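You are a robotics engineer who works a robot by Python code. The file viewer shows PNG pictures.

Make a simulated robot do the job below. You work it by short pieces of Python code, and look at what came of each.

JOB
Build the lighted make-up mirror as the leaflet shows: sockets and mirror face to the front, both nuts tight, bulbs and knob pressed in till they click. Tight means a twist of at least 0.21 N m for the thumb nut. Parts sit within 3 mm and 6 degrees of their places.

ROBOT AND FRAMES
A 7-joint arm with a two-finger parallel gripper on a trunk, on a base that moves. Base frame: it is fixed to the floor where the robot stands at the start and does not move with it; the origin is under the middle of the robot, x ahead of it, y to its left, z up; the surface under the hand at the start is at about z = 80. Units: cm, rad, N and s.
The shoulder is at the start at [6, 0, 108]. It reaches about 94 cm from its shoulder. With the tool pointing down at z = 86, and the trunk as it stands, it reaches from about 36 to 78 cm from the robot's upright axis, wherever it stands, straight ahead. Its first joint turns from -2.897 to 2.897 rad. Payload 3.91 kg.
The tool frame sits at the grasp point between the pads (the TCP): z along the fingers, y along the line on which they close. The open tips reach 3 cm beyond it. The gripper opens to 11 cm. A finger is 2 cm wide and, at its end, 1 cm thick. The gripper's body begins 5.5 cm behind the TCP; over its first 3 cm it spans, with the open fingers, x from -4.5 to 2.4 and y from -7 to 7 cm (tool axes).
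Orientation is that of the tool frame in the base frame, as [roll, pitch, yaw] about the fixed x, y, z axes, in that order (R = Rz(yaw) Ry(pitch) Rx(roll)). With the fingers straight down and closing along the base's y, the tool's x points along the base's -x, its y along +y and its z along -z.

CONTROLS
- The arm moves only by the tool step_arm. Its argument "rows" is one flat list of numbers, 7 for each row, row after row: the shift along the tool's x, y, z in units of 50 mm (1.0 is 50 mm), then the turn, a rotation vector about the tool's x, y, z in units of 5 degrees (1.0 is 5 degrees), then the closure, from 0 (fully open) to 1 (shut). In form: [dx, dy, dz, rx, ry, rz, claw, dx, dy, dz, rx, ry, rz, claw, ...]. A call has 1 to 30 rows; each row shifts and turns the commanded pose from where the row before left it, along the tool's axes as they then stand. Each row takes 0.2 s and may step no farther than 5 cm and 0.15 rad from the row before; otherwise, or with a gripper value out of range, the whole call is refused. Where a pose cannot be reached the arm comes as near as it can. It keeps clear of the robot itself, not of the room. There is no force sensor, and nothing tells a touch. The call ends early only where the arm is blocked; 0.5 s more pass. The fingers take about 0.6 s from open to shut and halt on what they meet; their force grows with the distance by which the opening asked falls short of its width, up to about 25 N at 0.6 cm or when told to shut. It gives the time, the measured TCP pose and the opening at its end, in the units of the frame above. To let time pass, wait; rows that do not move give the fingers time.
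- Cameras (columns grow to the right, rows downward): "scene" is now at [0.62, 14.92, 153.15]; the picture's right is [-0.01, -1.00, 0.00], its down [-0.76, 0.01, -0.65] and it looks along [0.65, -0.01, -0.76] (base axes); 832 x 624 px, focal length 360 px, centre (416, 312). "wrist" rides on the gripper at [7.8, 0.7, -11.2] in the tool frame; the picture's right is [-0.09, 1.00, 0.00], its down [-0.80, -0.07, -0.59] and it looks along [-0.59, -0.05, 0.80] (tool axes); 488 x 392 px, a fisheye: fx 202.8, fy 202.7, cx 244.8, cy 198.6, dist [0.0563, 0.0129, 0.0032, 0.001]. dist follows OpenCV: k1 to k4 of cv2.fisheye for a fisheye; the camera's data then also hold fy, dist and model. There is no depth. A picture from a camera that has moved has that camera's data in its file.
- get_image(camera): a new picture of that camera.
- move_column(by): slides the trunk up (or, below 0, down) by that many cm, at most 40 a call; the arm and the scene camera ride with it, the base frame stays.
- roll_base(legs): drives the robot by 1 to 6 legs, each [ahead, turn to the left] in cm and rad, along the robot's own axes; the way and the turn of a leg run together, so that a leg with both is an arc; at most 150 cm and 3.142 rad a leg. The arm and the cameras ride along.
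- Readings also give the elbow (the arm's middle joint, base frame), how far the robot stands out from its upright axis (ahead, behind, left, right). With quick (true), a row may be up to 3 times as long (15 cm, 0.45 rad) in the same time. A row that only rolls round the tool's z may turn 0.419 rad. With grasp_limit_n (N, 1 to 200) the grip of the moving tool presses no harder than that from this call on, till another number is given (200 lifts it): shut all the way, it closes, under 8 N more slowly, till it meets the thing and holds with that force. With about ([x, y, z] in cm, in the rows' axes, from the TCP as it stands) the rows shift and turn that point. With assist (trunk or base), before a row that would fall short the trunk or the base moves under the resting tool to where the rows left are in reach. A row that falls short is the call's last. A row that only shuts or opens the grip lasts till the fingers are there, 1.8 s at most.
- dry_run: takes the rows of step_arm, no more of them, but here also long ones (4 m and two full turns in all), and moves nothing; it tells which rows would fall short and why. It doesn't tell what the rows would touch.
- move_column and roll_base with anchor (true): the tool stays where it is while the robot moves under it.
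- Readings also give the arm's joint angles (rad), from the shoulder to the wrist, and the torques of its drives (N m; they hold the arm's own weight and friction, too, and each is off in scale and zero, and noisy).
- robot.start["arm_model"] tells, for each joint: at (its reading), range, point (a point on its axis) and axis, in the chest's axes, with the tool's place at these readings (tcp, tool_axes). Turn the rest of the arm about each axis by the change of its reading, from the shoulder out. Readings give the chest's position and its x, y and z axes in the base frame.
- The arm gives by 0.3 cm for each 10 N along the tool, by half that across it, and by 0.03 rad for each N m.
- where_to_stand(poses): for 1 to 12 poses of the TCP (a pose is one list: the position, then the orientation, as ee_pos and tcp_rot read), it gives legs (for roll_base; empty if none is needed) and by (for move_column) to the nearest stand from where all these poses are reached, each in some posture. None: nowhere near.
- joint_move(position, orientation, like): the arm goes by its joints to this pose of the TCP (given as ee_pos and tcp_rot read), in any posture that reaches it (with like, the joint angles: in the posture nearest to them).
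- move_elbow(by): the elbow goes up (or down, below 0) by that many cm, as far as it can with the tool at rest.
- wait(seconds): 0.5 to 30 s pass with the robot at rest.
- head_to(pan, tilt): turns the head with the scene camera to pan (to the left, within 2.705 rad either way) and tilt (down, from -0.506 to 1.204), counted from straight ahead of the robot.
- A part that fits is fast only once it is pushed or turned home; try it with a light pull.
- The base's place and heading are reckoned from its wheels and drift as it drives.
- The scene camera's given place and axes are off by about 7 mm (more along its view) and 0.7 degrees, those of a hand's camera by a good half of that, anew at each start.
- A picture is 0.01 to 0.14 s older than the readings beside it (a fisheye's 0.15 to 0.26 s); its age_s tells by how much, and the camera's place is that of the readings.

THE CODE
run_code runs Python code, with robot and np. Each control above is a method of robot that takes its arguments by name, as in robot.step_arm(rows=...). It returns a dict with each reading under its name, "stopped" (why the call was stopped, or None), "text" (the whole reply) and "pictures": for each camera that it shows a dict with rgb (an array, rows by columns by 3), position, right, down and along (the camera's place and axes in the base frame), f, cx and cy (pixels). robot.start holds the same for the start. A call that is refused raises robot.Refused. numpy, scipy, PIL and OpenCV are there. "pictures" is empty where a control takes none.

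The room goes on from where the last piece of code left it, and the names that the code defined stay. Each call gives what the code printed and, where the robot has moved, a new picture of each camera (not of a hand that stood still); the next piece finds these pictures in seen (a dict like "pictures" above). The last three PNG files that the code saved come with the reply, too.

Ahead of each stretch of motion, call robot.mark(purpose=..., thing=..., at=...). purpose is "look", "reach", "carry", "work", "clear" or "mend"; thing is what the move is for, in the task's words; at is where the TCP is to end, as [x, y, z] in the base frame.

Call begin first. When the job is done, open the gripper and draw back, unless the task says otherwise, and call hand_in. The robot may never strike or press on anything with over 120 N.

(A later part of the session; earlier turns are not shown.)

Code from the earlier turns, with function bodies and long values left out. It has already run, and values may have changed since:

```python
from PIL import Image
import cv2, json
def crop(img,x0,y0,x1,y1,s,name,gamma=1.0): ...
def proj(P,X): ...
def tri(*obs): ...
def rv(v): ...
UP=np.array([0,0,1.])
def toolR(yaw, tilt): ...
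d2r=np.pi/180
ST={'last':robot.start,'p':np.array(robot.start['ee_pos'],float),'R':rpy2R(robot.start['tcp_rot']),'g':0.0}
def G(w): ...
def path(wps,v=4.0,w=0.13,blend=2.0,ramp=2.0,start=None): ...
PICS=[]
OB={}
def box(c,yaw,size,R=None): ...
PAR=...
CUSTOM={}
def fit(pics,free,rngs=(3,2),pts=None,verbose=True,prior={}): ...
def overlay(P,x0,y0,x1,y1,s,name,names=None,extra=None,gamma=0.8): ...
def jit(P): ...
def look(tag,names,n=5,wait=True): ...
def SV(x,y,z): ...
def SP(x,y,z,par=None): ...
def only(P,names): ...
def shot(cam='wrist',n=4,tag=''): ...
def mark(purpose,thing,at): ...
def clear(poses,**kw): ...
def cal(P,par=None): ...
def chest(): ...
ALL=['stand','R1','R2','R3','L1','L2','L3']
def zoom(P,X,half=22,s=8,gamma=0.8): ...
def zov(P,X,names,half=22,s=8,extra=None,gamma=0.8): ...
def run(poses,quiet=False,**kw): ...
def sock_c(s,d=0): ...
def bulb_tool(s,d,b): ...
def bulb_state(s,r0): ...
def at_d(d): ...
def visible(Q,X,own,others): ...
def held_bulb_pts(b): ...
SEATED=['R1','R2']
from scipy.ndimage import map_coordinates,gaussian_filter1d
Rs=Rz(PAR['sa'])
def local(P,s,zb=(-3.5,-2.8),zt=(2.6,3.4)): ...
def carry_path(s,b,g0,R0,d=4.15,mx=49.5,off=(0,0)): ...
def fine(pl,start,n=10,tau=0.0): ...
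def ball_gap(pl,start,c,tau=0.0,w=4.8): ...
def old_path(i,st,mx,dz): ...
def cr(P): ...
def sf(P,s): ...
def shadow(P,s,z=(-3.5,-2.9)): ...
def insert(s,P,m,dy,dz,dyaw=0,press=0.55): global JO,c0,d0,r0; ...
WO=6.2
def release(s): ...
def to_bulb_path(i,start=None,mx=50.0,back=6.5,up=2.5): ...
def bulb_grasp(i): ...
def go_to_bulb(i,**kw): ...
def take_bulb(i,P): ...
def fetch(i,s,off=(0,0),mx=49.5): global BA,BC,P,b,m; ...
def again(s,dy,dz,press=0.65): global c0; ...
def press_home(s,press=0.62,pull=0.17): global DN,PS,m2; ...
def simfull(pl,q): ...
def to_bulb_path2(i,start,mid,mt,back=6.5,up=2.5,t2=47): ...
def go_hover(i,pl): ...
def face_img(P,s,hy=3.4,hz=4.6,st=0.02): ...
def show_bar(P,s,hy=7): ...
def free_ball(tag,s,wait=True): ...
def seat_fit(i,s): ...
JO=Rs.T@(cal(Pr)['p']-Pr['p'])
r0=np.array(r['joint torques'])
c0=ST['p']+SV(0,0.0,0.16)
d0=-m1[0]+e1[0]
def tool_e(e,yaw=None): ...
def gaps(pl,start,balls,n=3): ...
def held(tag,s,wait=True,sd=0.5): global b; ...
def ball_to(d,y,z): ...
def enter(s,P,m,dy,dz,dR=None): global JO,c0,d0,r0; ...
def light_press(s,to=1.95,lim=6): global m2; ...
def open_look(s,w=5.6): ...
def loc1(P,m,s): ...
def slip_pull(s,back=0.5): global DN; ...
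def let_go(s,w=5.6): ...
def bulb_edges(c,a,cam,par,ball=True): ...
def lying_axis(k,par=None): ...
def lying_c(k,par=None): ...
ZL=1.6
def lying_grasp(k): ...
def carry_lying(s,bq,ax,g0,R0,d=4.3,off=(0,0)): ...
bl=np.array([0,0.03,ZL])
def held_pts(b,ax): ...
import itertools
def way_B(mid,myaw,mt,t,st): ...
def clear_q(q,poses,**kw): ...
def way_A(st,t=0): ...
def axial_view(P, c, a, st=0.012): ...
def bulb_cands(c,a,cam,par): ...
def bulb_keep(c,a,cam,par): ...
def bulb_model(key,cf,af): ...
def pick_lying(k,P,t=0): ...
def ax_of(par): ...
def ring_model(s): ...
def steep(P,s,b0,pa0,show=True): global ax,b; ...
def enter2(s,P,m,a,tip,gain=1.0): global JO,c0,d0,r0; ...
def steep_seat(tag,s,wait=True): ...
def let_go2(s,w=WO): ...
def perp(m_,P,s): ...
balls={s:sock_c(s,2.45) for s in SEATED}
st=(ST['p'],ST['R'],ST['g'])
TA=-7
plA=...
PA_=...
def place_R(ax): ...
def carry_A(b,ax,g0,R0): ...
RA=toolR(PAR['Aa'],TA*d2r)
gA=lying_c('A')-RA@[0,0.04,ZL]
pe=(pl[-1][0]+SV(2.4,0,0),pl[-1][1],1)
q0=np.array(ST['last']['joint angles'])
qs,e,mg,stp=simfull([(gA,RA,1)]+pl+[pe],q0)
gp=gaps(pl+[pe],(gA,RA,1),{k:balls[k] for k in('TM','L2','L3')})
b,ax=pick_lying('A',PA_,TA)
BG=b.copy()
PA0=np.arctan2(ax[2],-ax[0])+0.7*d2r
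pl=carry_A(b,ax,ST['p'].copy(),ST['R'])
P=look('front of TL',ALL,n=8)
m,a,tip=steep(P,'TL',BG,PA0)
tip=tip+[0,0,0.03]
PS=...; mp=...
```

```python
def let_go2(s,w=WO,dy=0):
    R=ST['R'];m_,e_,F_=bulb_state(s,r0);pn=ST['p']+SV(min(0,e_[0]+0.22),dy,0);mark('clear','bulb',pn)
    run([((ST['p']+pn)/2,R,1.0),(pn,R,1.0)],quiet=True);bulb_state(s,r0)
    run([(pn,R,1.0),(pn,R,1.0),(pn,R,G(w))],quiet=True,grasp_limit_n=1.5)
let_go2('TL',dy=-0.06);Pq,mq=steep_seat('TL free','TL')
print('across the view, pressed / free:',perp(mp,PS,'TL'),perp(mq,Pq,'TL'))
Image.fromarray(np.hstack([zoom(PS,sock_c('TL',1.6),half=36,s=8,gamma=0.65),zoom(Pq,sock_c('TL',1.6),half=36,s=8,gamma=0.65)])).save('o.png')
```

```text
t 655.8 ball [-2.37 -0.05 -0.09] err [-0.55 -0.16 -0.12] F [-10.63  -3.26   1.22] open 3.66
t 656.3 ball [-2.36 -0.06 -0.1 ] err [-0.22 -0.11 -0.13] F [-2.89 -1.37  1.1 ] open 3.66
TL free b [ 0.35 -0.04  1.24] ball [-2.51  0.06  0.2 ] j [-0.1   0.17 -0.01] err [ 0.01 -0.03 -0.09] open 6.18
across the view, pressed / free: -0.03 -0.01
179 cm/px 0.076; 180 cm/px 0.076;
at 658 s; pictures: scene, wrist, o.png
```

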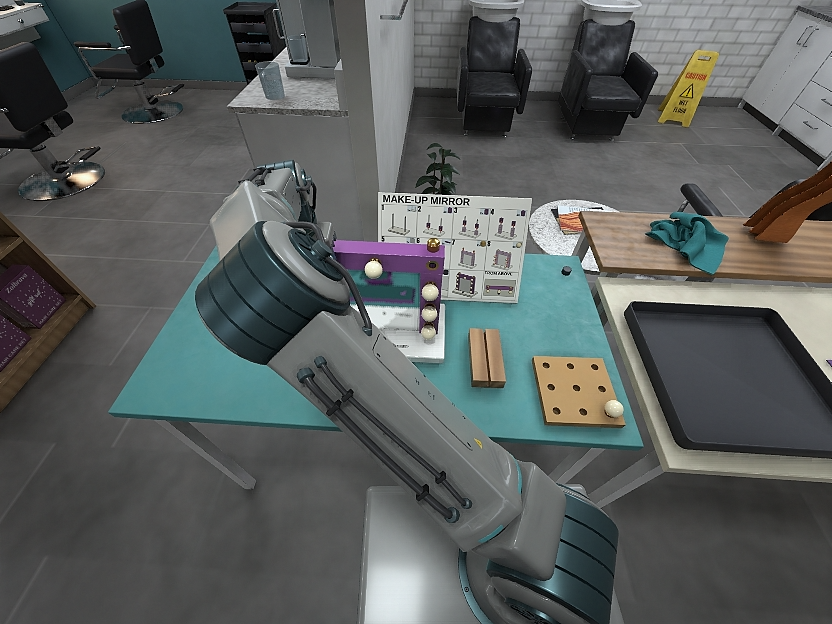

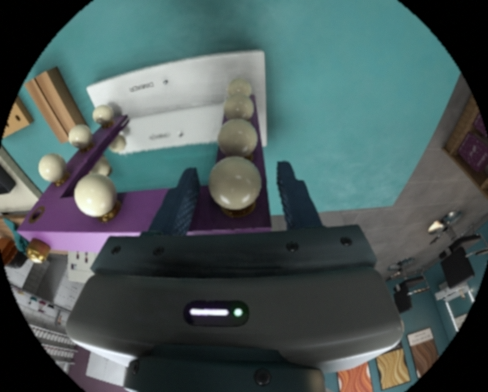

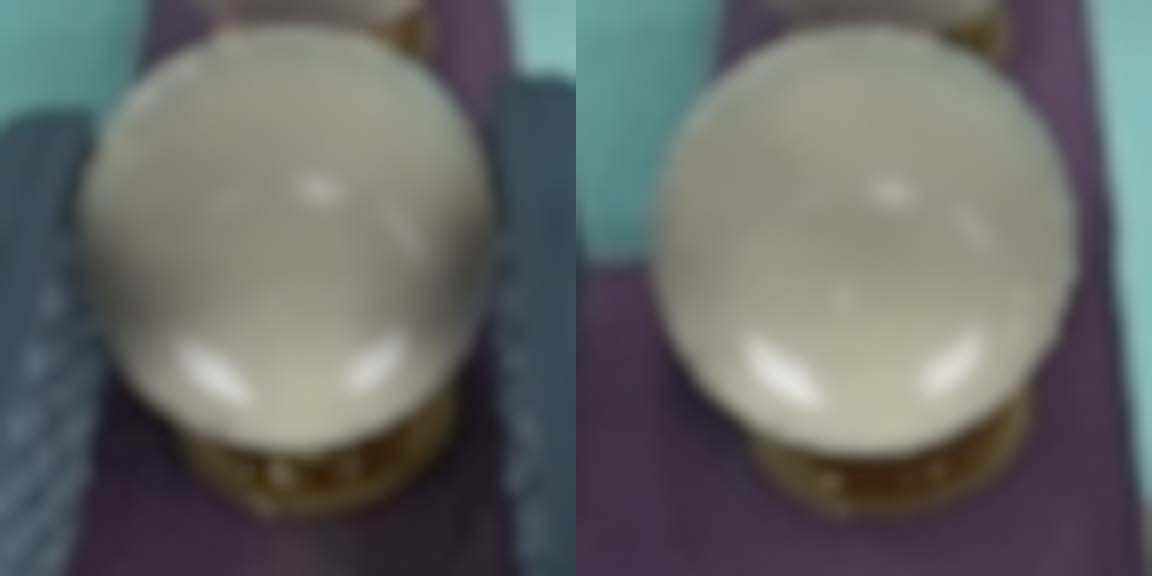

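```python
SEATED.append('TL');OB['b_TL']=box(sock_c('TL',2.4),PAR['sa'],[3.8,3.8,3.8]);balls={s:sock_c(s,2.45) for s in SEATED}
ZB=1.45;st=(ST['p'],ST['R'],ST['g']);q0=np.array(ST['last']['joint angles']);ch,hd=chest();gU,RU=bulb_grasp(2);h=gU+[0,0,5]
pl=path([(st[0]+SV(-2.4,0,1.0),None,G(WO),0.6),(st[0]+SV(-9.5,0,1.5),toolR(PAR['sa'],12*d2r),None,0.8),(np.array([48,12,104.]),toolR(PAR['sa'],0),None),(h+[0,0,3],RU,G(4.6)),(h,RU,G(4.6),0.6)],v=4.4,w=0.14)
qs,e,mg,stp=simfull(pl+[(gU,RU,0)],q0);print(len(pl),round(e,3),mg,round(stp,2),qs[-1]);clear(fine(pl,st,2)[6:],top=6,skip=['u2']);gp=gaps(pl,st,{k:balls[k] for k in('TL','TM','L3','R3')});print(gp)
for mx in (52.5,54):
    pl2=carry_path('TR',np.array([0.04,0.02,ZB-0.1]),gU,RU,mx=mx);qs2,e2_,mg2,stp2=simfull(pl2,qs[-1]);print(mx,len(pl2),round(e2_,3),mg2,round(stp2,2),qs2[-1])
if e<0.01 and mg.min()>0.15 and min(v[0] for v in gp.values())>2.5 and min(v[1] for v in gp.values())>0.9:
    mark('reach','bulb',gU);r=run(pl,quiet=True,grasp_limit_n=14);print(r['joint angles'],r['opening'])
    PH=look('hover u2',['u2']);fit([PH],jit(PH),verbose=2);print('err',PH['p']-ST['p'],'cal',cal(PH)['p']-PH['p'])
    S9_=shot('scene',8,'8 bulbs');crop(S9_['rgb'],290,220,460,370,6,'s.png')
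```

```text
23 0.0 [1.51 0.83 1.64 0.34 2.28 0.9  2.06] 0.13 [ 0.13  1.23 -0.74  1.62  0.43  1.04 -0.92]
40 rows; nearest: 3.5 fing-b_TL@0 | 5.5 fing-b_L3@0 | 6.0 body-b_TM@12 | 6.0 fing-tray@39 | 6.5 fing-b_TM@0 | 7.1 body-b_TL@6 ; arm (12.9, 'wrist', 'b_TM', 10)
   ik end [ 0.1   1.14 -0.79  1.67  0.38  1.1  -0.94  0.  ] worst err 0.0 margin [1.51 0.92 1.64 0.34 2.31 0.9  2.06] elbow [ 45.3    2.51 129.68]
{'TL': (5.28, 1.2), 'TM': (6.73, 5.68), 'L3': (9.0, 3.82), 'R3': (9.0, 8.36)}
52.5 19 0.0 [2.43 0.83 1.77 0.08 1.71 0.92 1.83] 0.75 [ 0.26  0.41  0.7   2.4   0.81 -0.77 -0.6 ]
54 19 0.0 [2.46 0.83 1.77 0.08 1.74 0.92 1.88] 0.72 [ 0.24  0.4   0.68  2.4   0.81 -0.76 -0.59]
[0.101, 1.134, -0.785, 1.67, 0.38, 1.091, -0.93] 4.69
j181x=0.03(0.02) j181y=-0.01(0.02) j181z=0.00(0.03) j181rx=-0.02(0.06) j181ry=-0.05(0.06) j181rz=0.00(0.07)
res [(181, 20, 0.12)]
err [-0.11 -0.01 -0.1 ] cal [ 0.04 -0.02  0.  ]
at 663 s; pictures: scene, wrist, s.png
```

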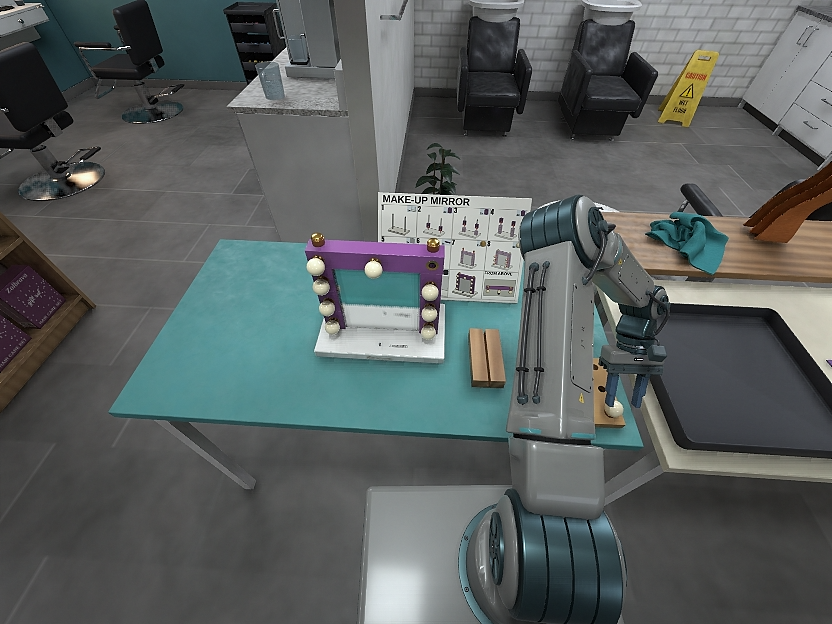

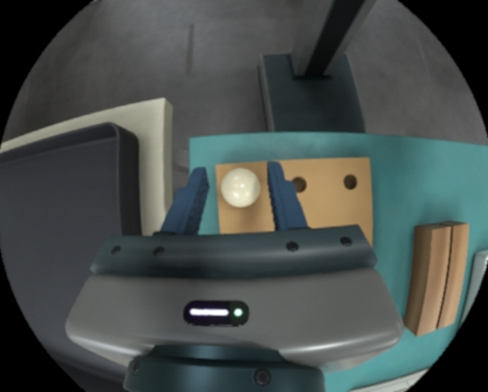

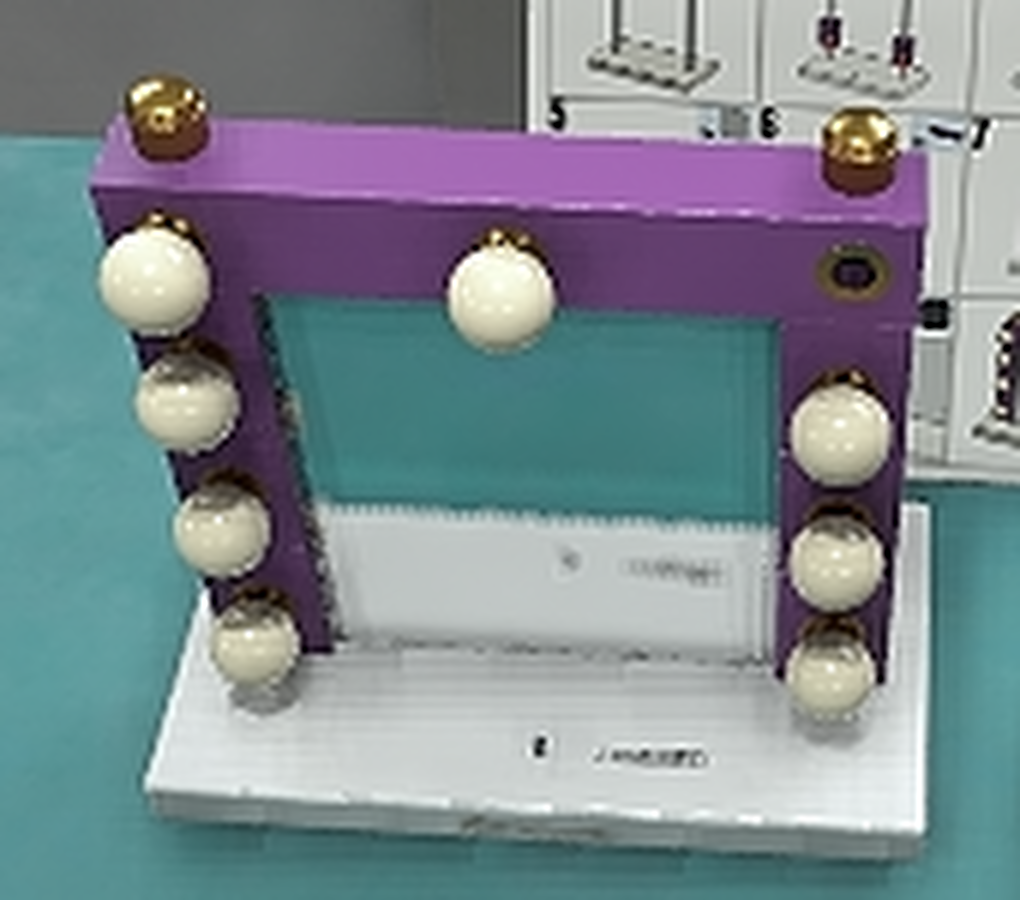

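```python
q0=np.array(ST['last']['joint angles']);bt=np.array([0.04,0.02,ZB-0.1]);res=[]
def carry_TR(b,g0,R0,mid,mt,off=(-0.05,0.12)):
    p,R=bulb_tool('TR',4.15,b);p=p+SV(0,*off);pb=p+SV(-2.6,0,0)
    return path([(g0+[0,0,2.2],None,None,0.3),(g0+[0,0,7],None,None,0.8),(np.array(mid,float),toolR(PAR['sa'],mt*d2r),None),(pb+SV(-0.6,-0.6,0.5),R,None),(p+SV(-1.2,0,0),R,None,0.5),(p,R,None,0.25)],v=4.4,w=0.14,start=(g0,R0,1.0))
for mid,mt in itertools.product(((52,-12,100),(52,-4,102),(52,4,104),(52,10,106),(55,-8,101),(49,8,104)),(-10,5,20,35)):
    pl=carry_TR(bt,gU,RU,mid,mt);qs,e,mg,stp=simfull([(gU,RU,1)]+pl,q0);res.append((len(pl),round(float(stp),2),round(float(mg.min()),2),mid,mt,qs[-1].round(2).tolist()))
for r in sorted([r for r in res if r[2]>0.07],key=lambda r:r[1]+0.02*r[0])[:8]: print(r)
```

```text
(22, 0.26, 0.1, (52, 10, 106), 5, [-0.63, 0.33, -0.3, 2.4, 0.57, -0.54, -0.17])
(24, 0.23, 0.1, (52, 10, 106), -10, [-0.7, 0.34, -0.38, 2.4, 0.53, -0.53, -0.12])
(23, 0.27, 0.1, (49, 8, 104), -10, [-0.63, 0.33, -0.3, 2.4, 0.56, -0.54, -0.17])
(21, 0.33, 0.09, (49, 8, 104), 5, [-0.48, 0.32, -0.13, 2.4, 0.62, -0.57, -0.25])
(20, 0.39, 0.09, (52, 10, 106), 20, [-0.38, 0.32, -0.02, 2.4, 0.65, -0.59, -0.3])
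(23, 0.36, 0.1, (52, 4, 104), -10, [-0.43, 0.32, -0.08, 2.4, 0.64, -0.58, -0.28])
(21, 0.4, 0.09, (52, 4, 104), 5, [-0.2, 0.33, 0.18, 2.4, 0.7, -0.63, -0.38])
(21, 0.47, 0.09, (52, -4, 102), -10, [-0.05, 0.34, 0.34, 2.4, 0.74, -0.66, -0.45])
at 663 s; pictures: none, as the robot has not moved
```

```python
pl=carry_TR(bt,gU,RU,(51.5,9,105.5),5);qs,e,mg,stp=simfull([(gU,RU,1)]+pl,q0);print(len(pl),e,mg,stp);clear(fine(pl,(gU,RU,1),2)[8:],held=held_bulb_pts(bt),wmin=3.7,top=6,skip=['u2'])
BC,BA=take_bulb(2,PH);b=BC.copy();assert abs(b[0])<0.4 and abs(b[2]-ZB)<0.5
pl=carry_TR(np.array([b[0]+0.04,0.02,b[2]-0.1]),ST['p'].copy(),ST['R'],(51.5,9,105.5),5);mark('carry','bulb',pl[-1][0]);run(pl)
P,m=held('front of TR','TR');Image.fromarray(show_bar(P,'TR')).save('o.png')
def bar_local(P,s):
    ys,zs,im=face_img(P,s,hy=7);pr=im[:,(ys>5)&(ys<6.8)].mean(1);pu=gaussian_filter1d((pr[:,0]+pr[:,2])/2-pr[:,1],2);g=np.gradient(pu)
    k=np.where(abs(zs+2.45)<0.35)[0];lo=zs[k[np.argmax(g[k])]];k=np.where(abs(zs-2.55)<0.35)[0];hi=zs[k[np.argmin(g[k])]]
    o=local(P,s);return np.round([lo,hi,*o['low']],2),shadow2(P,s)
def shadow2(P,s):
    ys,zs,im=face_img(P,s);g=gaussian_filter1d(im[(zs>-3.6)&(zs<-2.8)].mean(0).mean(1),3);d=np.gradient(g)
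    k=np.where((ys>-1.3)&(ys<-0.2))[0];a=ys[k[np.argmin(d[k])]];k=np.where((ys>0.1)&(ys<1.2))[0];c=ys[k[np.argmax(d[k])]];return round((a+c)/2,2),round(c-a,2)
for i in (136,139,140,P['id']): print(i,bar_local(PICS[i],'TR'))
```

```text
22 6.87372282215675e-05 [1.97 0.83 1.68 0.1  2.11 0.92 2.07] 0.29077572430559767
36 rows; nearest: 0.5 held-topbar@35 | 2.2 fing-topbar@35 | 2.2 held-R3@35 | 2.5 held-postR@35 | 2.6 held-b_R3@33 | 2.7 fing-b_R3@33 ; arm (14.2, 'wrist', 'nutR', 16)
   ik end [-0.6   0.33 -0.27  2.4   0.58 -0.55 -0.18  0.  ] worst err 0.0 margin [1.98 1.   1.68 0.1  2.1  0.93 2.08] elbow [ 23.88  17.06 150.87]
vx=-0.00(0.03) vy=-0.03(0.01) vz=1.45(0.05)
res [(183, 48, 0.12)]
bulb 2 in tool before/after closing [-0.15  0.01  1.6 ] [ 0.13 -0.15  1.4 ] open 3.64 tilt err [ 0.12  0.06 -0.08]
t 670.3 stopped None pos [ 58.37  19.09 109.09] err [-0.01 -0.1   0.16] rot err deg [ 0.22  0.04 -0.03] open 3.64 
   q [-0.614, 0.325, -0.286, 2.395, 0.579, -0.534, -0.185] tau [0.21, -12.99, -1.62, -5.41, -0.12, -0.84, 0.05] chest [3.95, 9.31, 115.94] elbow [23.74, 16.95, 150.94]
front of TR b [0.06 0.05 1.36] ball [-4.14 -0.08  0.33] err [-0.02 -0.05  0.17] j [-0.07 -0.01 -0.02] open 3.64
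136 (array([-2.32,  2.6 , -2.38,  2.58]), (np.float64(-0.04), np.float64(1.4)))
139 (array([-2.38,  2.6 , -2.4 ,  2.6 ]), (np.float64(-0.15), np.float64(2.3)))
140 (array([-2.34,  2.6 , -2.44,  2.6 ]), (np.float64(0.27), np.float64(0.98)))
184 (array([-2.32,  2.66, -2.4 ,  2.58]), (np.float64(-0.33), np.float64(1.46)))
at 671 s; pictures: scene, wrist, o.png
```

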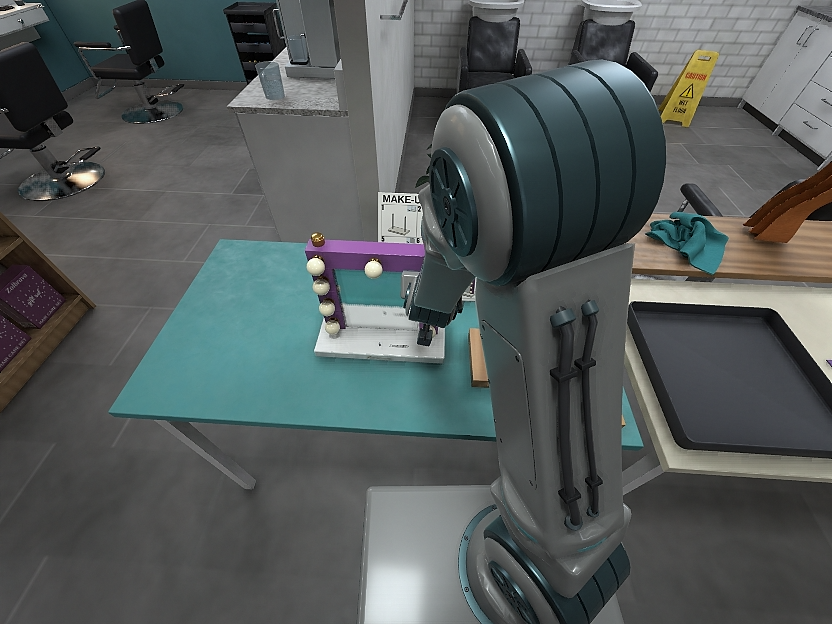

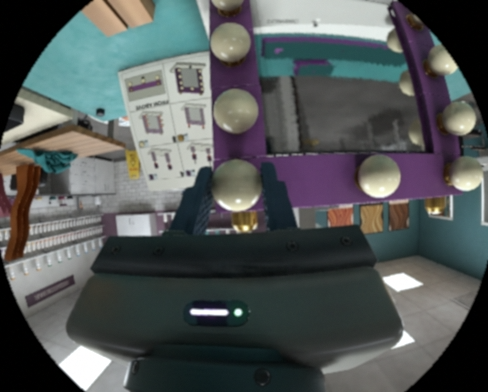

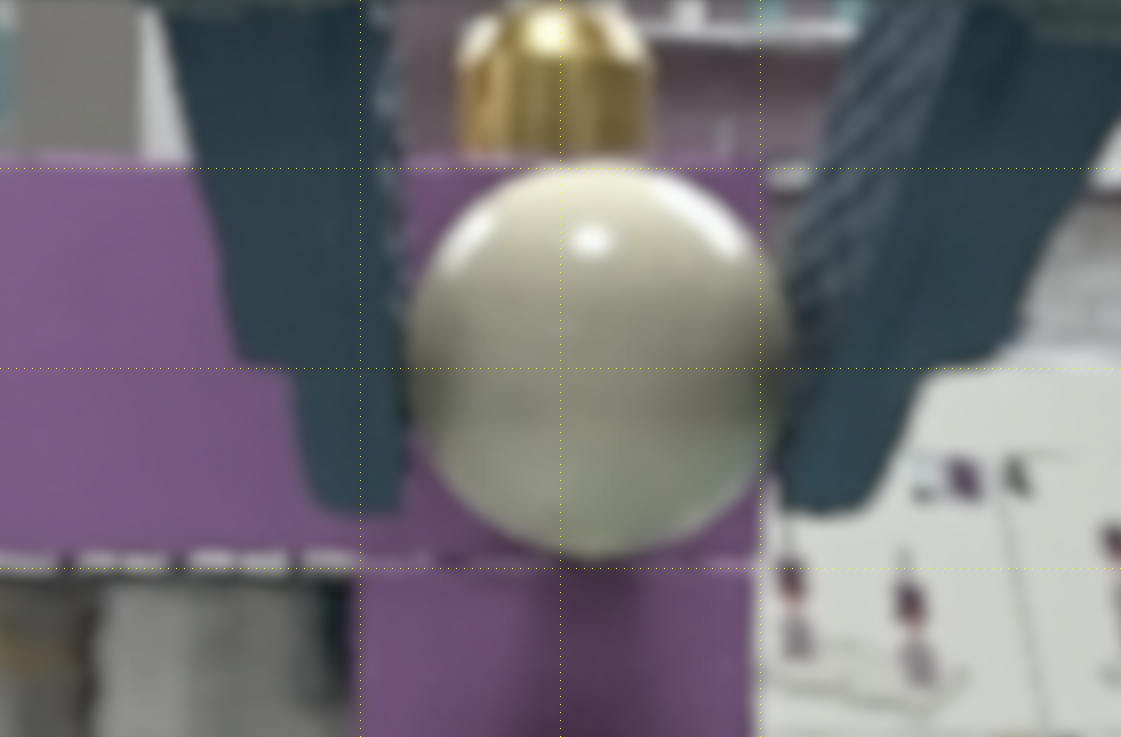

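```python
def enter(s,P,m,dy,dz,lim=8):
    global r0,c0,d0,JO
    e=Rs.T@(P['p']-ST['p']);R=ST['R']
    JO=Rs.T@(cal(P)['p']-P['p']);c0=ST['p']+SV(0,dy,dz);d0=-m[0]+e[0];r0=np.array(ST['last']['joint torques'])
    mark('work','bulb',at_d(2.5))
    run(path([(at_d(min(3.95,d0)),R,1.0,0.25),(at_d(3.25),None,1.0,0.7)],v=0.7,w=0.03,blend=0.8),quiet=True,grasp_limit_n=lim);m1,e1,F1=bulb_state(s,r0)
    if m1[0]<-3.47 and F1[0]<-2.5: print('caught at the rim');return False
    return True
if enter('TR',P,m,0.03,-0.15):
    bo=b.copy();light_press('TR',1.95,8);PS,mp=held('TR pressed','TR');print(bar_local(PS,'TR'),'slip',b-bo)
```

```text
t 672.0 ball [-3.31 -0.08  0.19] err [-0.06 -0.07  0.17] F [-1.03 -0.59  0.38] open 3.65
t 673.4 ball [-2.44  0.01  0.19] err [-0.49  0.02  0.18] F [-12.36  -1.62  -0.89] open 3.66
TR pressed b [0.19 0.04 1.23] ball [-2.63 -0.05  0.15] err [-0.44 -0.01  0.19] j [-0.14 -0.03 -0.02] open 3.65
(array([-2.34,  2.66, -2.38,  2.56]), (np.float64(-0.16), np.float64(2.28))) slip [ 0.13 -0.01 -0.12]
at 674 s; pictures: scene, wrist
```

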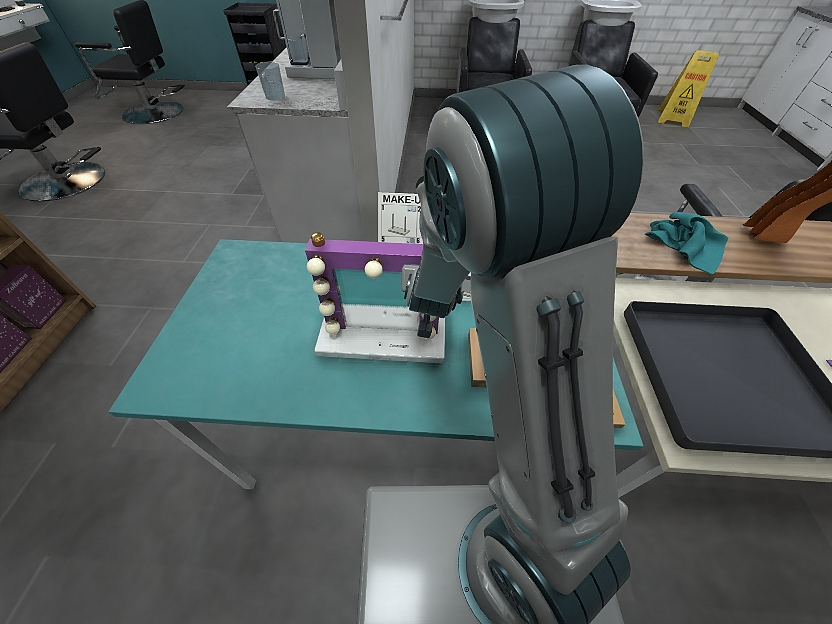

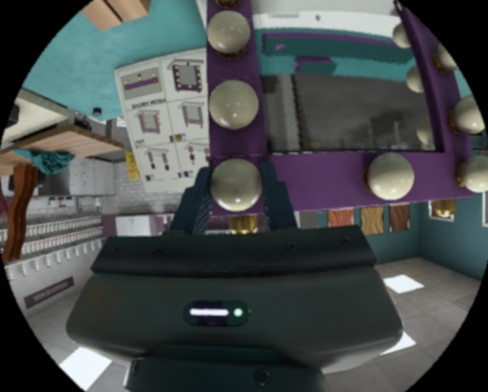

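```python
let_go2('TR');Pq,mq=held('TR free','TR');print(bar_local(Pq,'TR'));Image.fromarray(show_bar(Pq,'TR')).save('o.png')
```

```text
t 673.9 ball [-2.57 -0.    0.15] err [-0.44  0.01  0.18] F [-10.75  -1.56  -1.51] open 3.65
t 674.3 ball [-2.63 -0.05  0.11] err [-0.29 -0.03  0.13] F [-5.49 -0.93 -1.46] open 3.65
TR free b [0.36 0.02 1.  ] ball [-2.64 -0.07  0.14] err [ 0.01 -0.01  0.18] j [-0.09 -0.03 -0.04] open 6.24
(array([-2.34,  2.62, -2.44,  2.56]), (np.float64(-0.13), np.float64(2.34)))
at 676 s; pictures: scene, wrist, o.png
```

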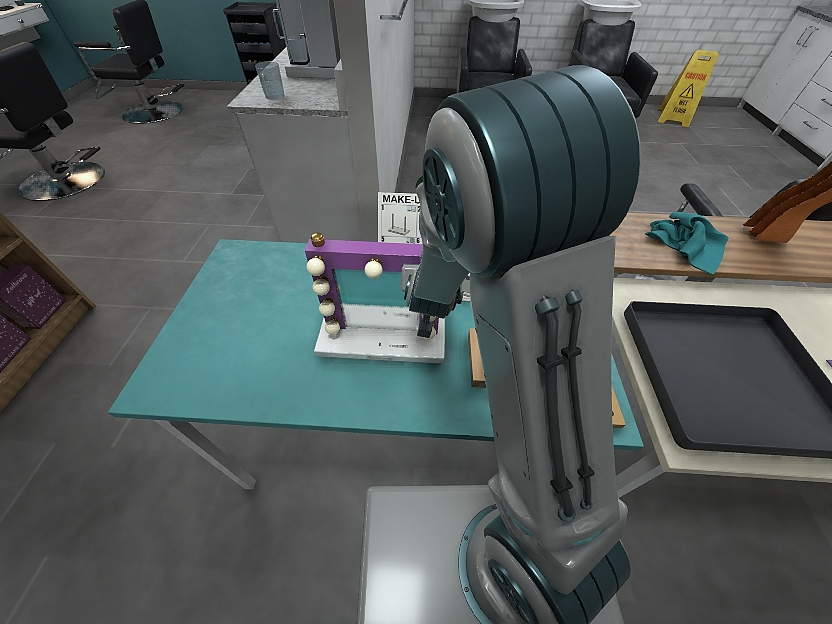

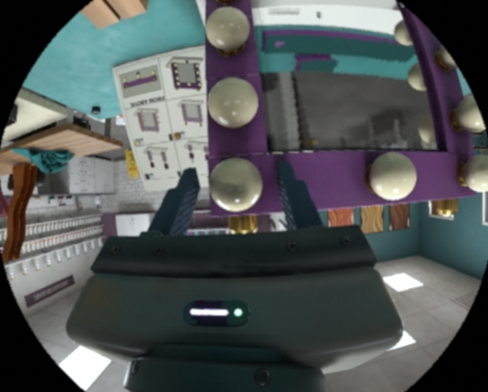

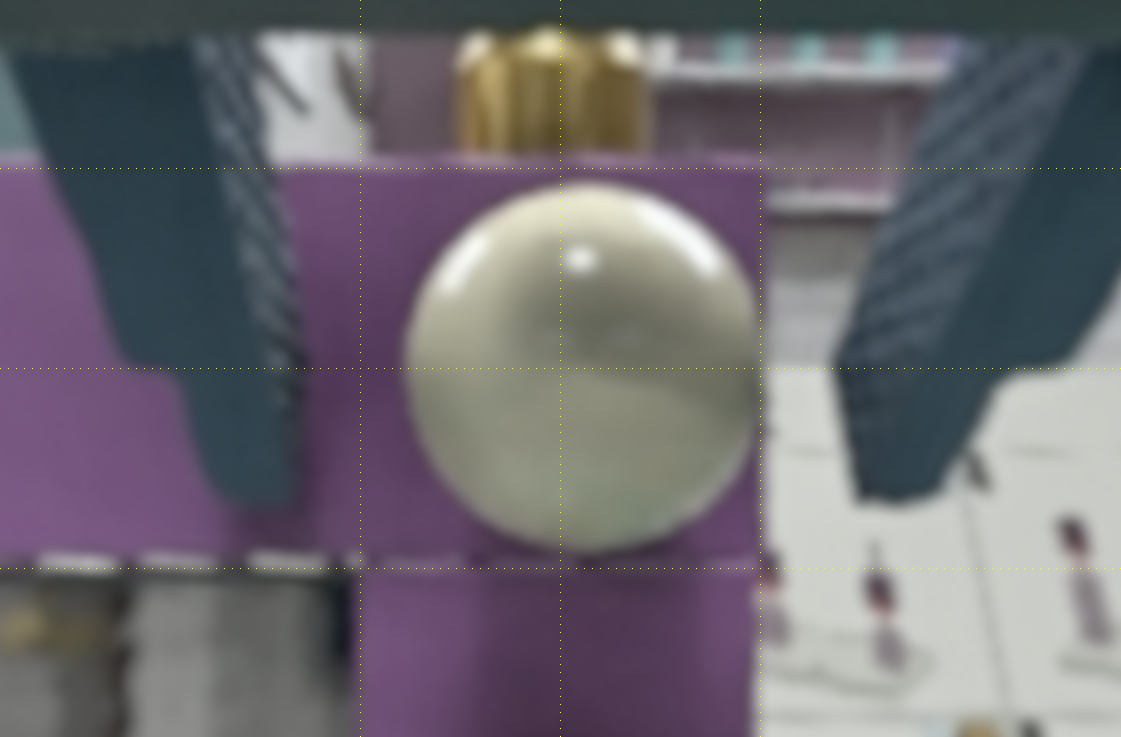

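```python
SEATED.append('TR');OB['b_TR']=box(sock_c('TR',2.4),PAR['sa'],[3.8,3.8,3.8]);balls={s:sock_c(s,2.45) for s in SEATED}
pin0=SP(-6.5,0,0.4);c=[]
for Pq in PICS:
    try:
        Q=cal(Pq);uv=proj(Q,pin0)[0];D=np.linalg.norm(pin0-np.array(Q['position']))
        if Pq['cam']=='wrist' and D<24 and (pin0-np.array(Q['position']))@np.array(Q['along'])>0 and visible(Q,pin0[None],[],[])[0]: c.append((round(float(D),1),Pq['id'],Pq['tag'],np.round(uv).tolist()))
    except Exception as ex: pass
for x in sorted(c)[:40]: print(x)
```

```text
(17.1, 162, 'R1 pressed', [401.0, 128.0])
(17.2, 163, 'R1 light grip', [401.0, 128.0])
(17.3, 154, 'R1 pressed', [398.0, 131.0])
(17.3, 166, 'R1 pressed', [400.0, 129.0])
(17.4, 19, 'low', [47.0, 145.0])
(17.4, 20, 'seat', [46.0, 150.0])
(17.4, 161, 'step', [403.0, 129.0])
(17.5, 151, 'R1 pressed', [401.0, 132.0])
(17.5, 164, 'R1 slip pull', [397.0, 130.0])
(17.5, 167, 'R1 light grip', [401.0, 130.0])
(17.5, 170, 'R1 free', [401.0, 130.0])
(17.6, 91, 'pressR1', [398.0, 134.0])
(17.6, 152, 'R1 slip pull', [396.0, 132.0])
(17.6, 160, 'step', [401.0, 130.0])
(17.7, 149, 'at R1', [399.0, 138.0])
(17.8, 158, 'step', [398.0, 131.0])
(17.8, 159, 'step', [398.0, 131.0])
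(17.9, 157, 'step', [396.0, 131.0])
(18.0, 155, 'R1 slip pull', [393.0, 131.0])
(18.0, 168, 'R1 slip pull', [396.0, 131.0])
(18.3, 165, 'R1 clear 4', [389.0, 131.0])
(18.4, 169, 'R1 clear 5', [387.0, 131.0])
(18.6, 90, 'touchR1', [390.0, 140.0])
(18.6, 153, 'R1 clear 2', [390.0, 138.0])
(18.8, 150, 'R1 clear', [386.0, 139.0])
(18.8, 156, 'R1 clear 3', [387.0, 137.0])
(19.4, 104, 'L1 seated', [83.0, 154.0])
(19.8, 142, 'at R2', [383.0, 45.0])
(20.0, 143, 'R2 gripped', [385.0, 45.0])
(20.2, 88, 'preR1', [375.0, 142.0])
(20.2, 146, 'R2 pressed', [385.0, 46.0])
(20.3, 103, 'L1 caught', [91.0, 160.0])
(20.3, 144, 'R2 slip pull', [383.0, 48.0])
(20.5, 147, 'R2 slip pull', [380.0, 47.0])
(20.5, 148, 'R2 free', [380.0, 48.0])
(20.6, 172, 'hover B', [341.0, 192.0])
(20.7, 96, 'R2 seated', [378.0, 49.0])
(21.2, 102, 'front of L1', [103.0, 161.0])
(21.3, 145, 'R2 clear', [376.0, 54.0])
(22.0, 8, 'graspB', [439.0, 195.0])
at 676 s; pictures: none, as the robot has not moved
```

```python
pin0=SP(-6.2,0,0.5);ids=(19,170,149,104,142,172,107,174)
tiles=[]
for i in ids:
    a=zoom(PICS[i],pin0,half=15,s=10,gamma=0.9).copy();cv2.putText(a,str(i),(5,22),0,0.7,(255,0,0),2);tiles.append(a)
Image.fromarray(np.vstack([np.hstack(tiles[:4]),np.hstack(tiles[4:])])).save('o.png')
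print();print([(q['id'],q['cam'][0],q['tag']) for q in PICS[:88]])
```

```text
19 cm/px 0.087; 170 cm/px 0.088; 149 cm/px 0.089; 104 cm/px 0.097; 142 cm/px 0.099; 172 cm/px 0.102; 107 cm/px 0.115; 174 cm/px 0.179; 
[(0, 's', 'start'), (1, 'w', 'start'), (2, 'w', 'midB'), (3, 's', 'midB'), (4, 'w', 'hovB'), (5, 's', 'hovB'), (6, 'w', 'hovB2'), (7, 'w', 'hovB2'), (8, 'w', 'graspB'), (9, 'w', 'midB2'), (10, 's', 'afterdrop'), (11, 'w', 'heldends'), (12, 'w', 'hovB3'), (13, 'w', 'gripB'), (14, 'w', 'liftB'), (15, 'w', 'preL1'), (16, 'w', 'overL1'), (17, 'w', 'stud'), (18, 'w', 'in'), (19, 'w', 'low'), (20, 'w', 'seat'), (21, 'w', 'afterL1'), (22, 'w', 'hovA'), (23, 's', 'hovA'), (24, 'w', 'gripA'), (25, 'w', 'overR1'), (26, 'w', 'inR1'), (27, 'w', 'afterR1'), (28, 'w', 'hovC'), (29, 'w', 'overR2'), (30, 'w', 'inR2'), (31, 'w', 'afterR2'), (32, 's', 'fwd'), (33, 'w', 'fwd'), (34, 'w', 'hovE'), (35, 'w', 'overL2'), (36, 's', 'overL2'), (37, 'w', 'inL2'), (38, 'w', 'afterL2'), (39, 'w', 'hovD'), (40, 'w', 'overL3'), (41, 'w', 'inL3'), (42, 'w', 'afterL3'), (43, 'w', 'hovF'), (44, 's', 'mid'), (45, 'w', 'mid'), (46, 'w', 'overR3'), (47, 's', 'overR3'), (48, 'w', 'inR3'), (49, 'w', 'afterR3'), (50, 'w', 'hovM'), (51, 's', 'hovM'), (52, 'w', 'gripM'), (53, 'w', 'overM'), (54, 's', 'overM'), (55, 'w', 'overM2'), (56, 'w', 'overM3'), (57, 'w', 'inM'), (58, 'w', 'stuckM'), (59, 'w', 'backM'), (60, 'w', 'tryM'), (61, 'w', 'tryM2'), (62, 'w', 'joint2'), (63, 'w', 'seatM'), (64, 'w', 'hovT'), (65, 'w', 'gripT'), (66, 'w', 'overT'), (67, 'w', 'inT'), (68, 'w', 'tipT'), (69, 'w', 'afterT'), (70, 's', 'afterT'), (71, 'w', 'hovN1'), (72, 'w', 'hovN1'), (73, 's', 'hovN1'), (74, 'w', 'gripN1'), (75, 'w', 'overN1'), (76, 'w', 'touchN1'), (77, 'w', 'stroke1'), (78, 'w', 'stroke2'), (79, 'w', 'stroke3'),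 (80, 'w', 'stroke4'), (81, 'w', 'hovN2'), (82, 's', 'hovN2'), (83, 'w', 'overN2'), (84, 'w', 'L-stroke1'), (85, 'w', 'L-stroke4'), (86, 'w', 'hovU6'), (87, 'w', 'gripU6')]
at 676 s; pictures: o.png
```

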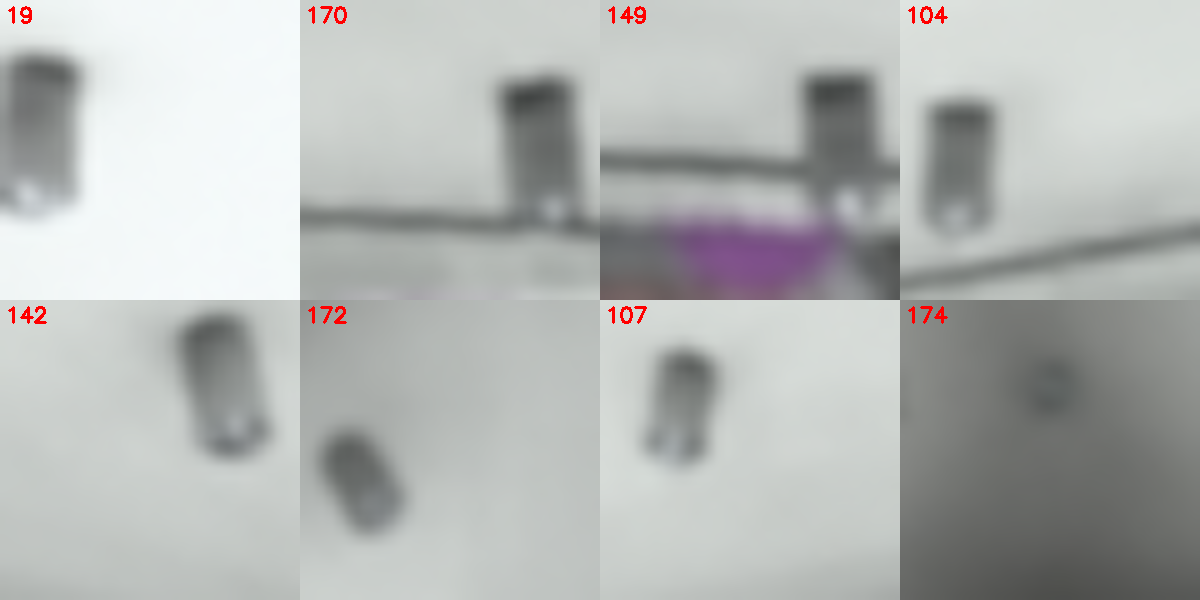

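```python
PAR.update(px=-7.1,py=0.0,pr=0.3,ph=1.15)
def pin_model(par,P):
    c=SP(par['px'],par['py'],0,par);cam=np.array(P['position']);d=c-cam;d[2]=0;d/=np.linalg.norm(d);u=np.cross(UP,d);X=[];T=[]
    for z in np.linspace(0.15,0.75,5):
        for s in(-1,1): X.append(c+s*u*par['pr']+[0,0,z*par['ph']]);T.append(UP)
    for t in(-0.5,0,0.5): X.append(c+par['pr']*(-d*np.cos(t)+u*np.sin(t)));T.append(d*np.sin(t)+u*np.cos(t))
    for t in(-0.4,0,0.4): X.append(c+0.75*par['pr']*(d*np.cos(t)+u*np.sin(t))+[0,0,par['ph']-0.03]);T.append(-d*np.sin(t)+u*np.cos(t))
    return np.array(X),np.array(T),[]
CUSTOM['pin']=pin_model
ids=(149,150,156,104,103,142,145,146,96,107,119,112,172,19)
Qs=[]
for i in ids:
    Q=only(PICS[i],['pin']);Q['occ']=[];Qs.append(Q)
fit(Qs,['px','py','pr','ph'],rngs=(5,3,2))
tiles=[]
for Q in Qs[:12]:
    a=zov(Q,SP(PAR['px'],PAR['py'],0.5),['pin'],half=14,s=9).copy();cv2.putText(a,str(Q['id']),(5,22),0,0.7,(255,0,0),2);tiles.append(a)
Image.fromarray(np.vstack([np.hstack(tiles[:4]),np.hstack(tiles[4:8]),np.hstack(tiles[8:12])])).save('o.png');print(SP(PAR['px'],PAR['py'],0))
# leaflet, last steps
```

```text
px=-7.25(0.01) py=-0.00(0.01) pr=0.28(0.00) ph=1.03(0.01)
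res [(149, 16, 0.1), (150, 14, 0.11), (156, 13, 0.1), (104, 13, 0.14), (103, 16, 0.25), (142, 16, 0.17), (145, 16, 0.27), (146, 16, 0.18), (96, 16, 0.13), (107, 16, 0.19), (119, 16, 0.25), (112, 16, 0.29), (172, 16, 0.44), (19, 16, 0.59)]
[59.88 31.68 82.92]
at 676 s; pictures: o.png
```

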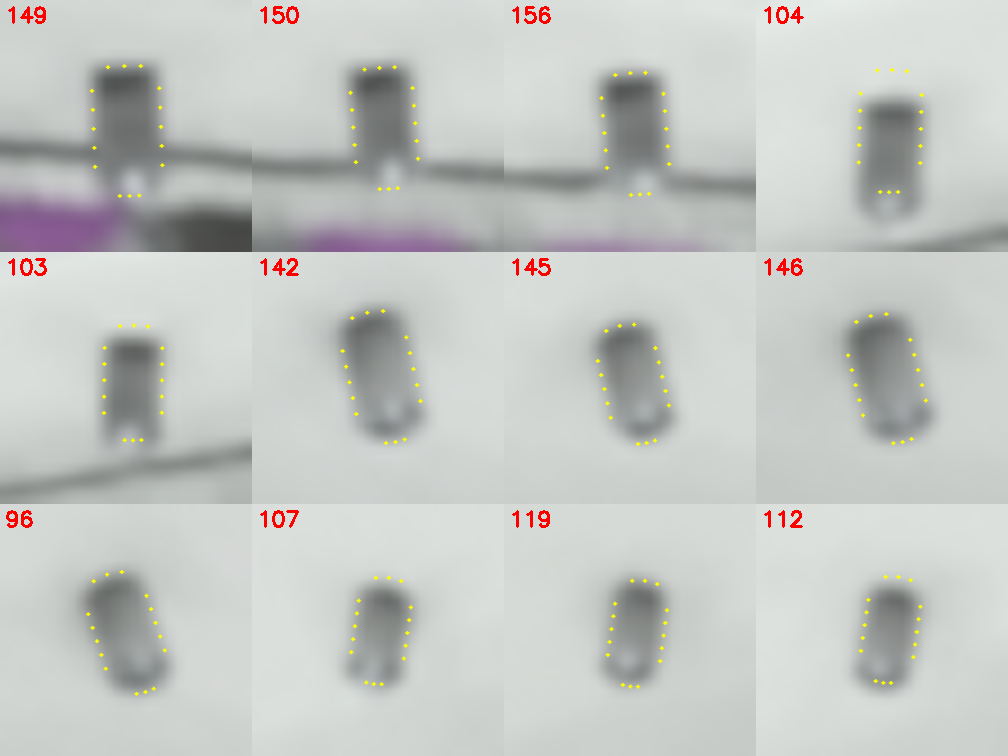

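```python
kc=np.array([PAR['Kx'],PAR['Ky'],80.8]);c=[]
for Pq in PICS:
    try:
        Q=cal(Pq);D=np.linalg.norm(kc-np.array(Q['position']))
        if (kc-np.array(Q['position']))@np.array(Q['along'])>0 and visible(Q,kc[None],[],[])[0]: c.append((round(float(D/Q['f']),3),Pq['id'],Pq['tag']))
    except Exception as ex: pass
c=sorted(c);print(c[:10]);tiles=[]
for _,i,t in c[:8]:
    a=zoom(PICS[i],kc,half=17,s=9,gamma=0.45).copy();cv2.putText(a,str(i),(5,22),0,0.7,(255,0,0),2);tiles.append(a)
Image.fromarray(np.vstack([np.hstack(tiles[:4]),np.hstack(tiles[4:])])).save('o.png')
lc=np.array([83,10,88.]);c=[]
for Pq in PICS:
    try:
        Q=cal(Pq);D=np.linalg.norm(lc-np.array(Q['position']))
        if Q['position'][0]<72 and (lc-np.array(Q['position']))@np.array(Q['along'])>0 and visible(Q,lc[None],[],[])[0]: c.append((round(float(D/Q['f']),3),Pq['id'],Pq['tag']))
    except Exception as ex: pass
print(sorted(c)[:12])
```

```text
[(0.19, 28, 'hovC'), (0.295, 74, 'gripN1'), (0.301, 72, 'hovN1'), (0.321, 161, 'step'), (0.322, 32, 'fwd'), (0.322, 36, 'overL2'), (0.322, 151, 'R1 pressed'), (0.322, 160, 'step'), (0.322, 162, 'R1 pressed'), (0.322, 163, 'R1 light grip')]
28 cm/px 0.19; 74 cm/px 0.295; 72 cm/px 0.301; 161 cm/px 0.321; 32 cm/px 0.322; 36 cm/px 0.322; 151 cm/px 0.322; 160 cm/px 0.322; [(0.191, 146, 'R2 pressed'), (0.192, 96, 'R2 seated'), (0.192, 142, 'at R2'), (0.192, 143, 'R2 gripped'), (0.193, 147, 'R2 slip pull'), (0.193, 148, 'R2 free'), (0.194, 144, 'R2 slip pull'), (0.198, 145, 'R2 clear'), (0.199, 30, 'inR2'), (0.199, 48, 'inR3'), (0.2, 100, 'R3 seated'), (0.205, 99, 'R3 caught')]
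at 676 s; pictures: o.png
```

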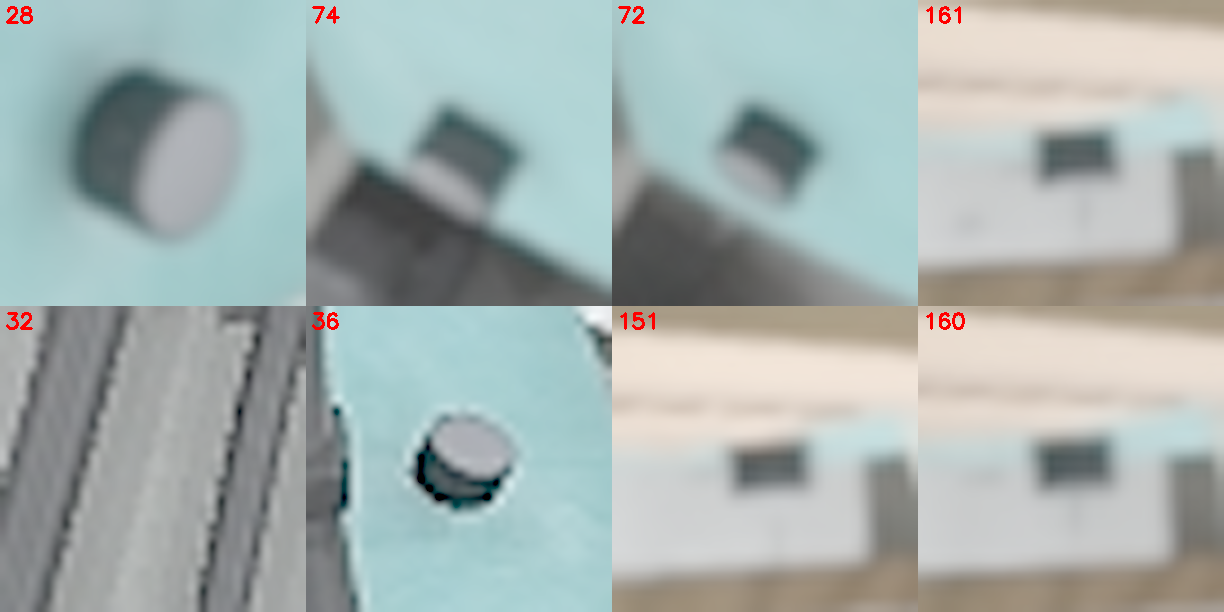

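```python
crop(S9_['rgb'] if False else PICS[141]['rgb'],530,195,680,330,7,'s.png',gamma=0.8)
def big(P,x0,y0,x1,y1,s):
    a=cv2.resize(P['rgb'][y0:y1,x0:x1].astype(np.float32),None,fx=s,fy=s,interpolation=cv2.INTER_CUBIC);return (255*(np.clip(a,0,255)/255)**0.8).astype(np.uint8)
Image.fromarray(np.hstack([big(PICS[136],0,80,140,200,5),big(PICS[142],0,90,140,210,5)])).save('o.png');print(PICS[141]['cam'],PICS[141]['tag'])
```

```text
scene two fallen
at 676 s; pictures: s.png, o.png
```

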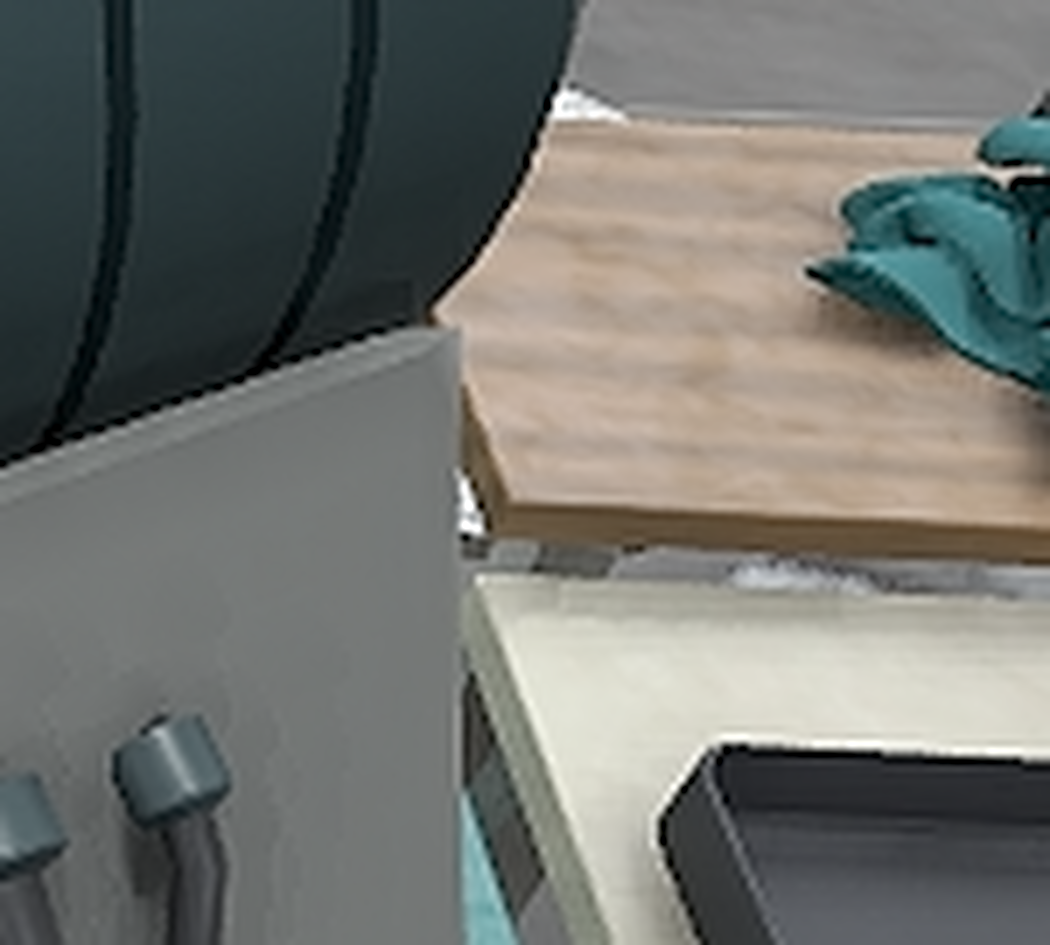

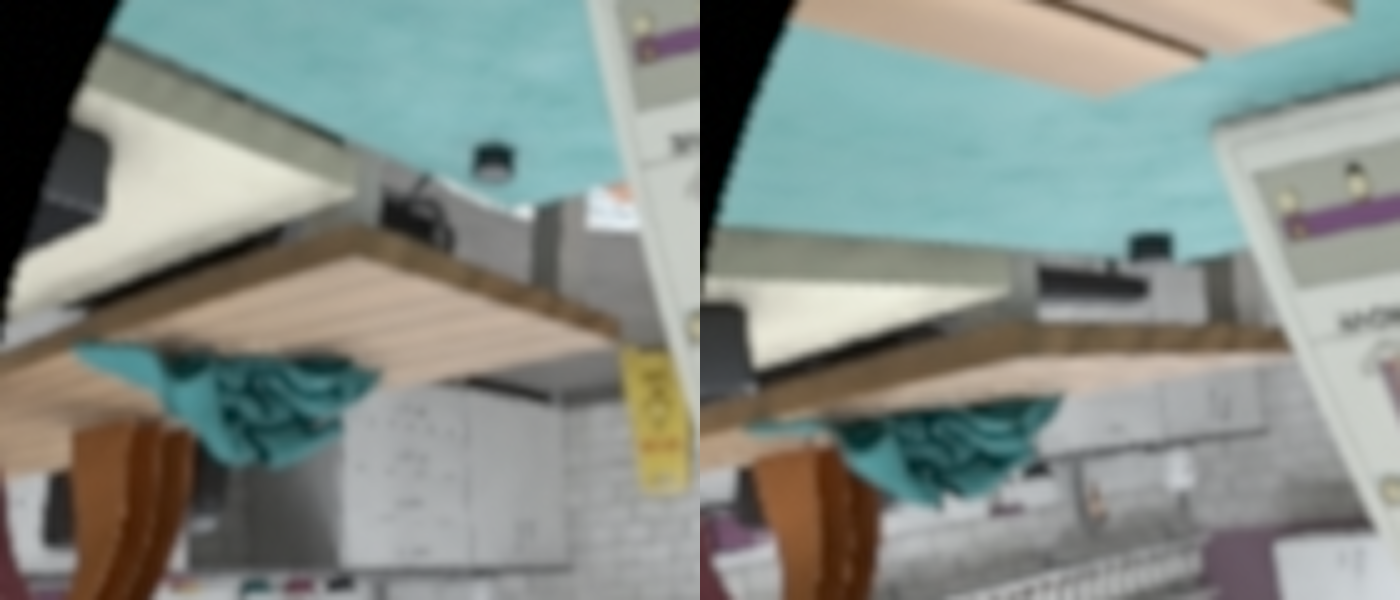

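```python
C141,C136,C142=cal(PICS[141]),cal(PICS[136]),cal(PICS[142])
print('wood near-left',tri((C141,602.4,266.1),(C136,70.5,130.7),(C142,63.5,160.9)))
print('cream far-left',tri((C141,597.4,276.8),(C136,70.5,117.7),(C142,61.7,147.2)))
print('wood far-left',tri((C141,582,212),(C136,123.5,147.5)))
```

```text
wood near-left (array([ 86.94, -36.32,  85.44]), [0.12, 0.1, 0.02])
cream far-left (array([ 86.45, -36.16,  81.36]), [0.07, 0.15, 0.09])
wood far-left (array([117.39, -39.74,  84.44]), [0.23, 0.23])
at 676 s; pictures: none, as the robot has not moved
```

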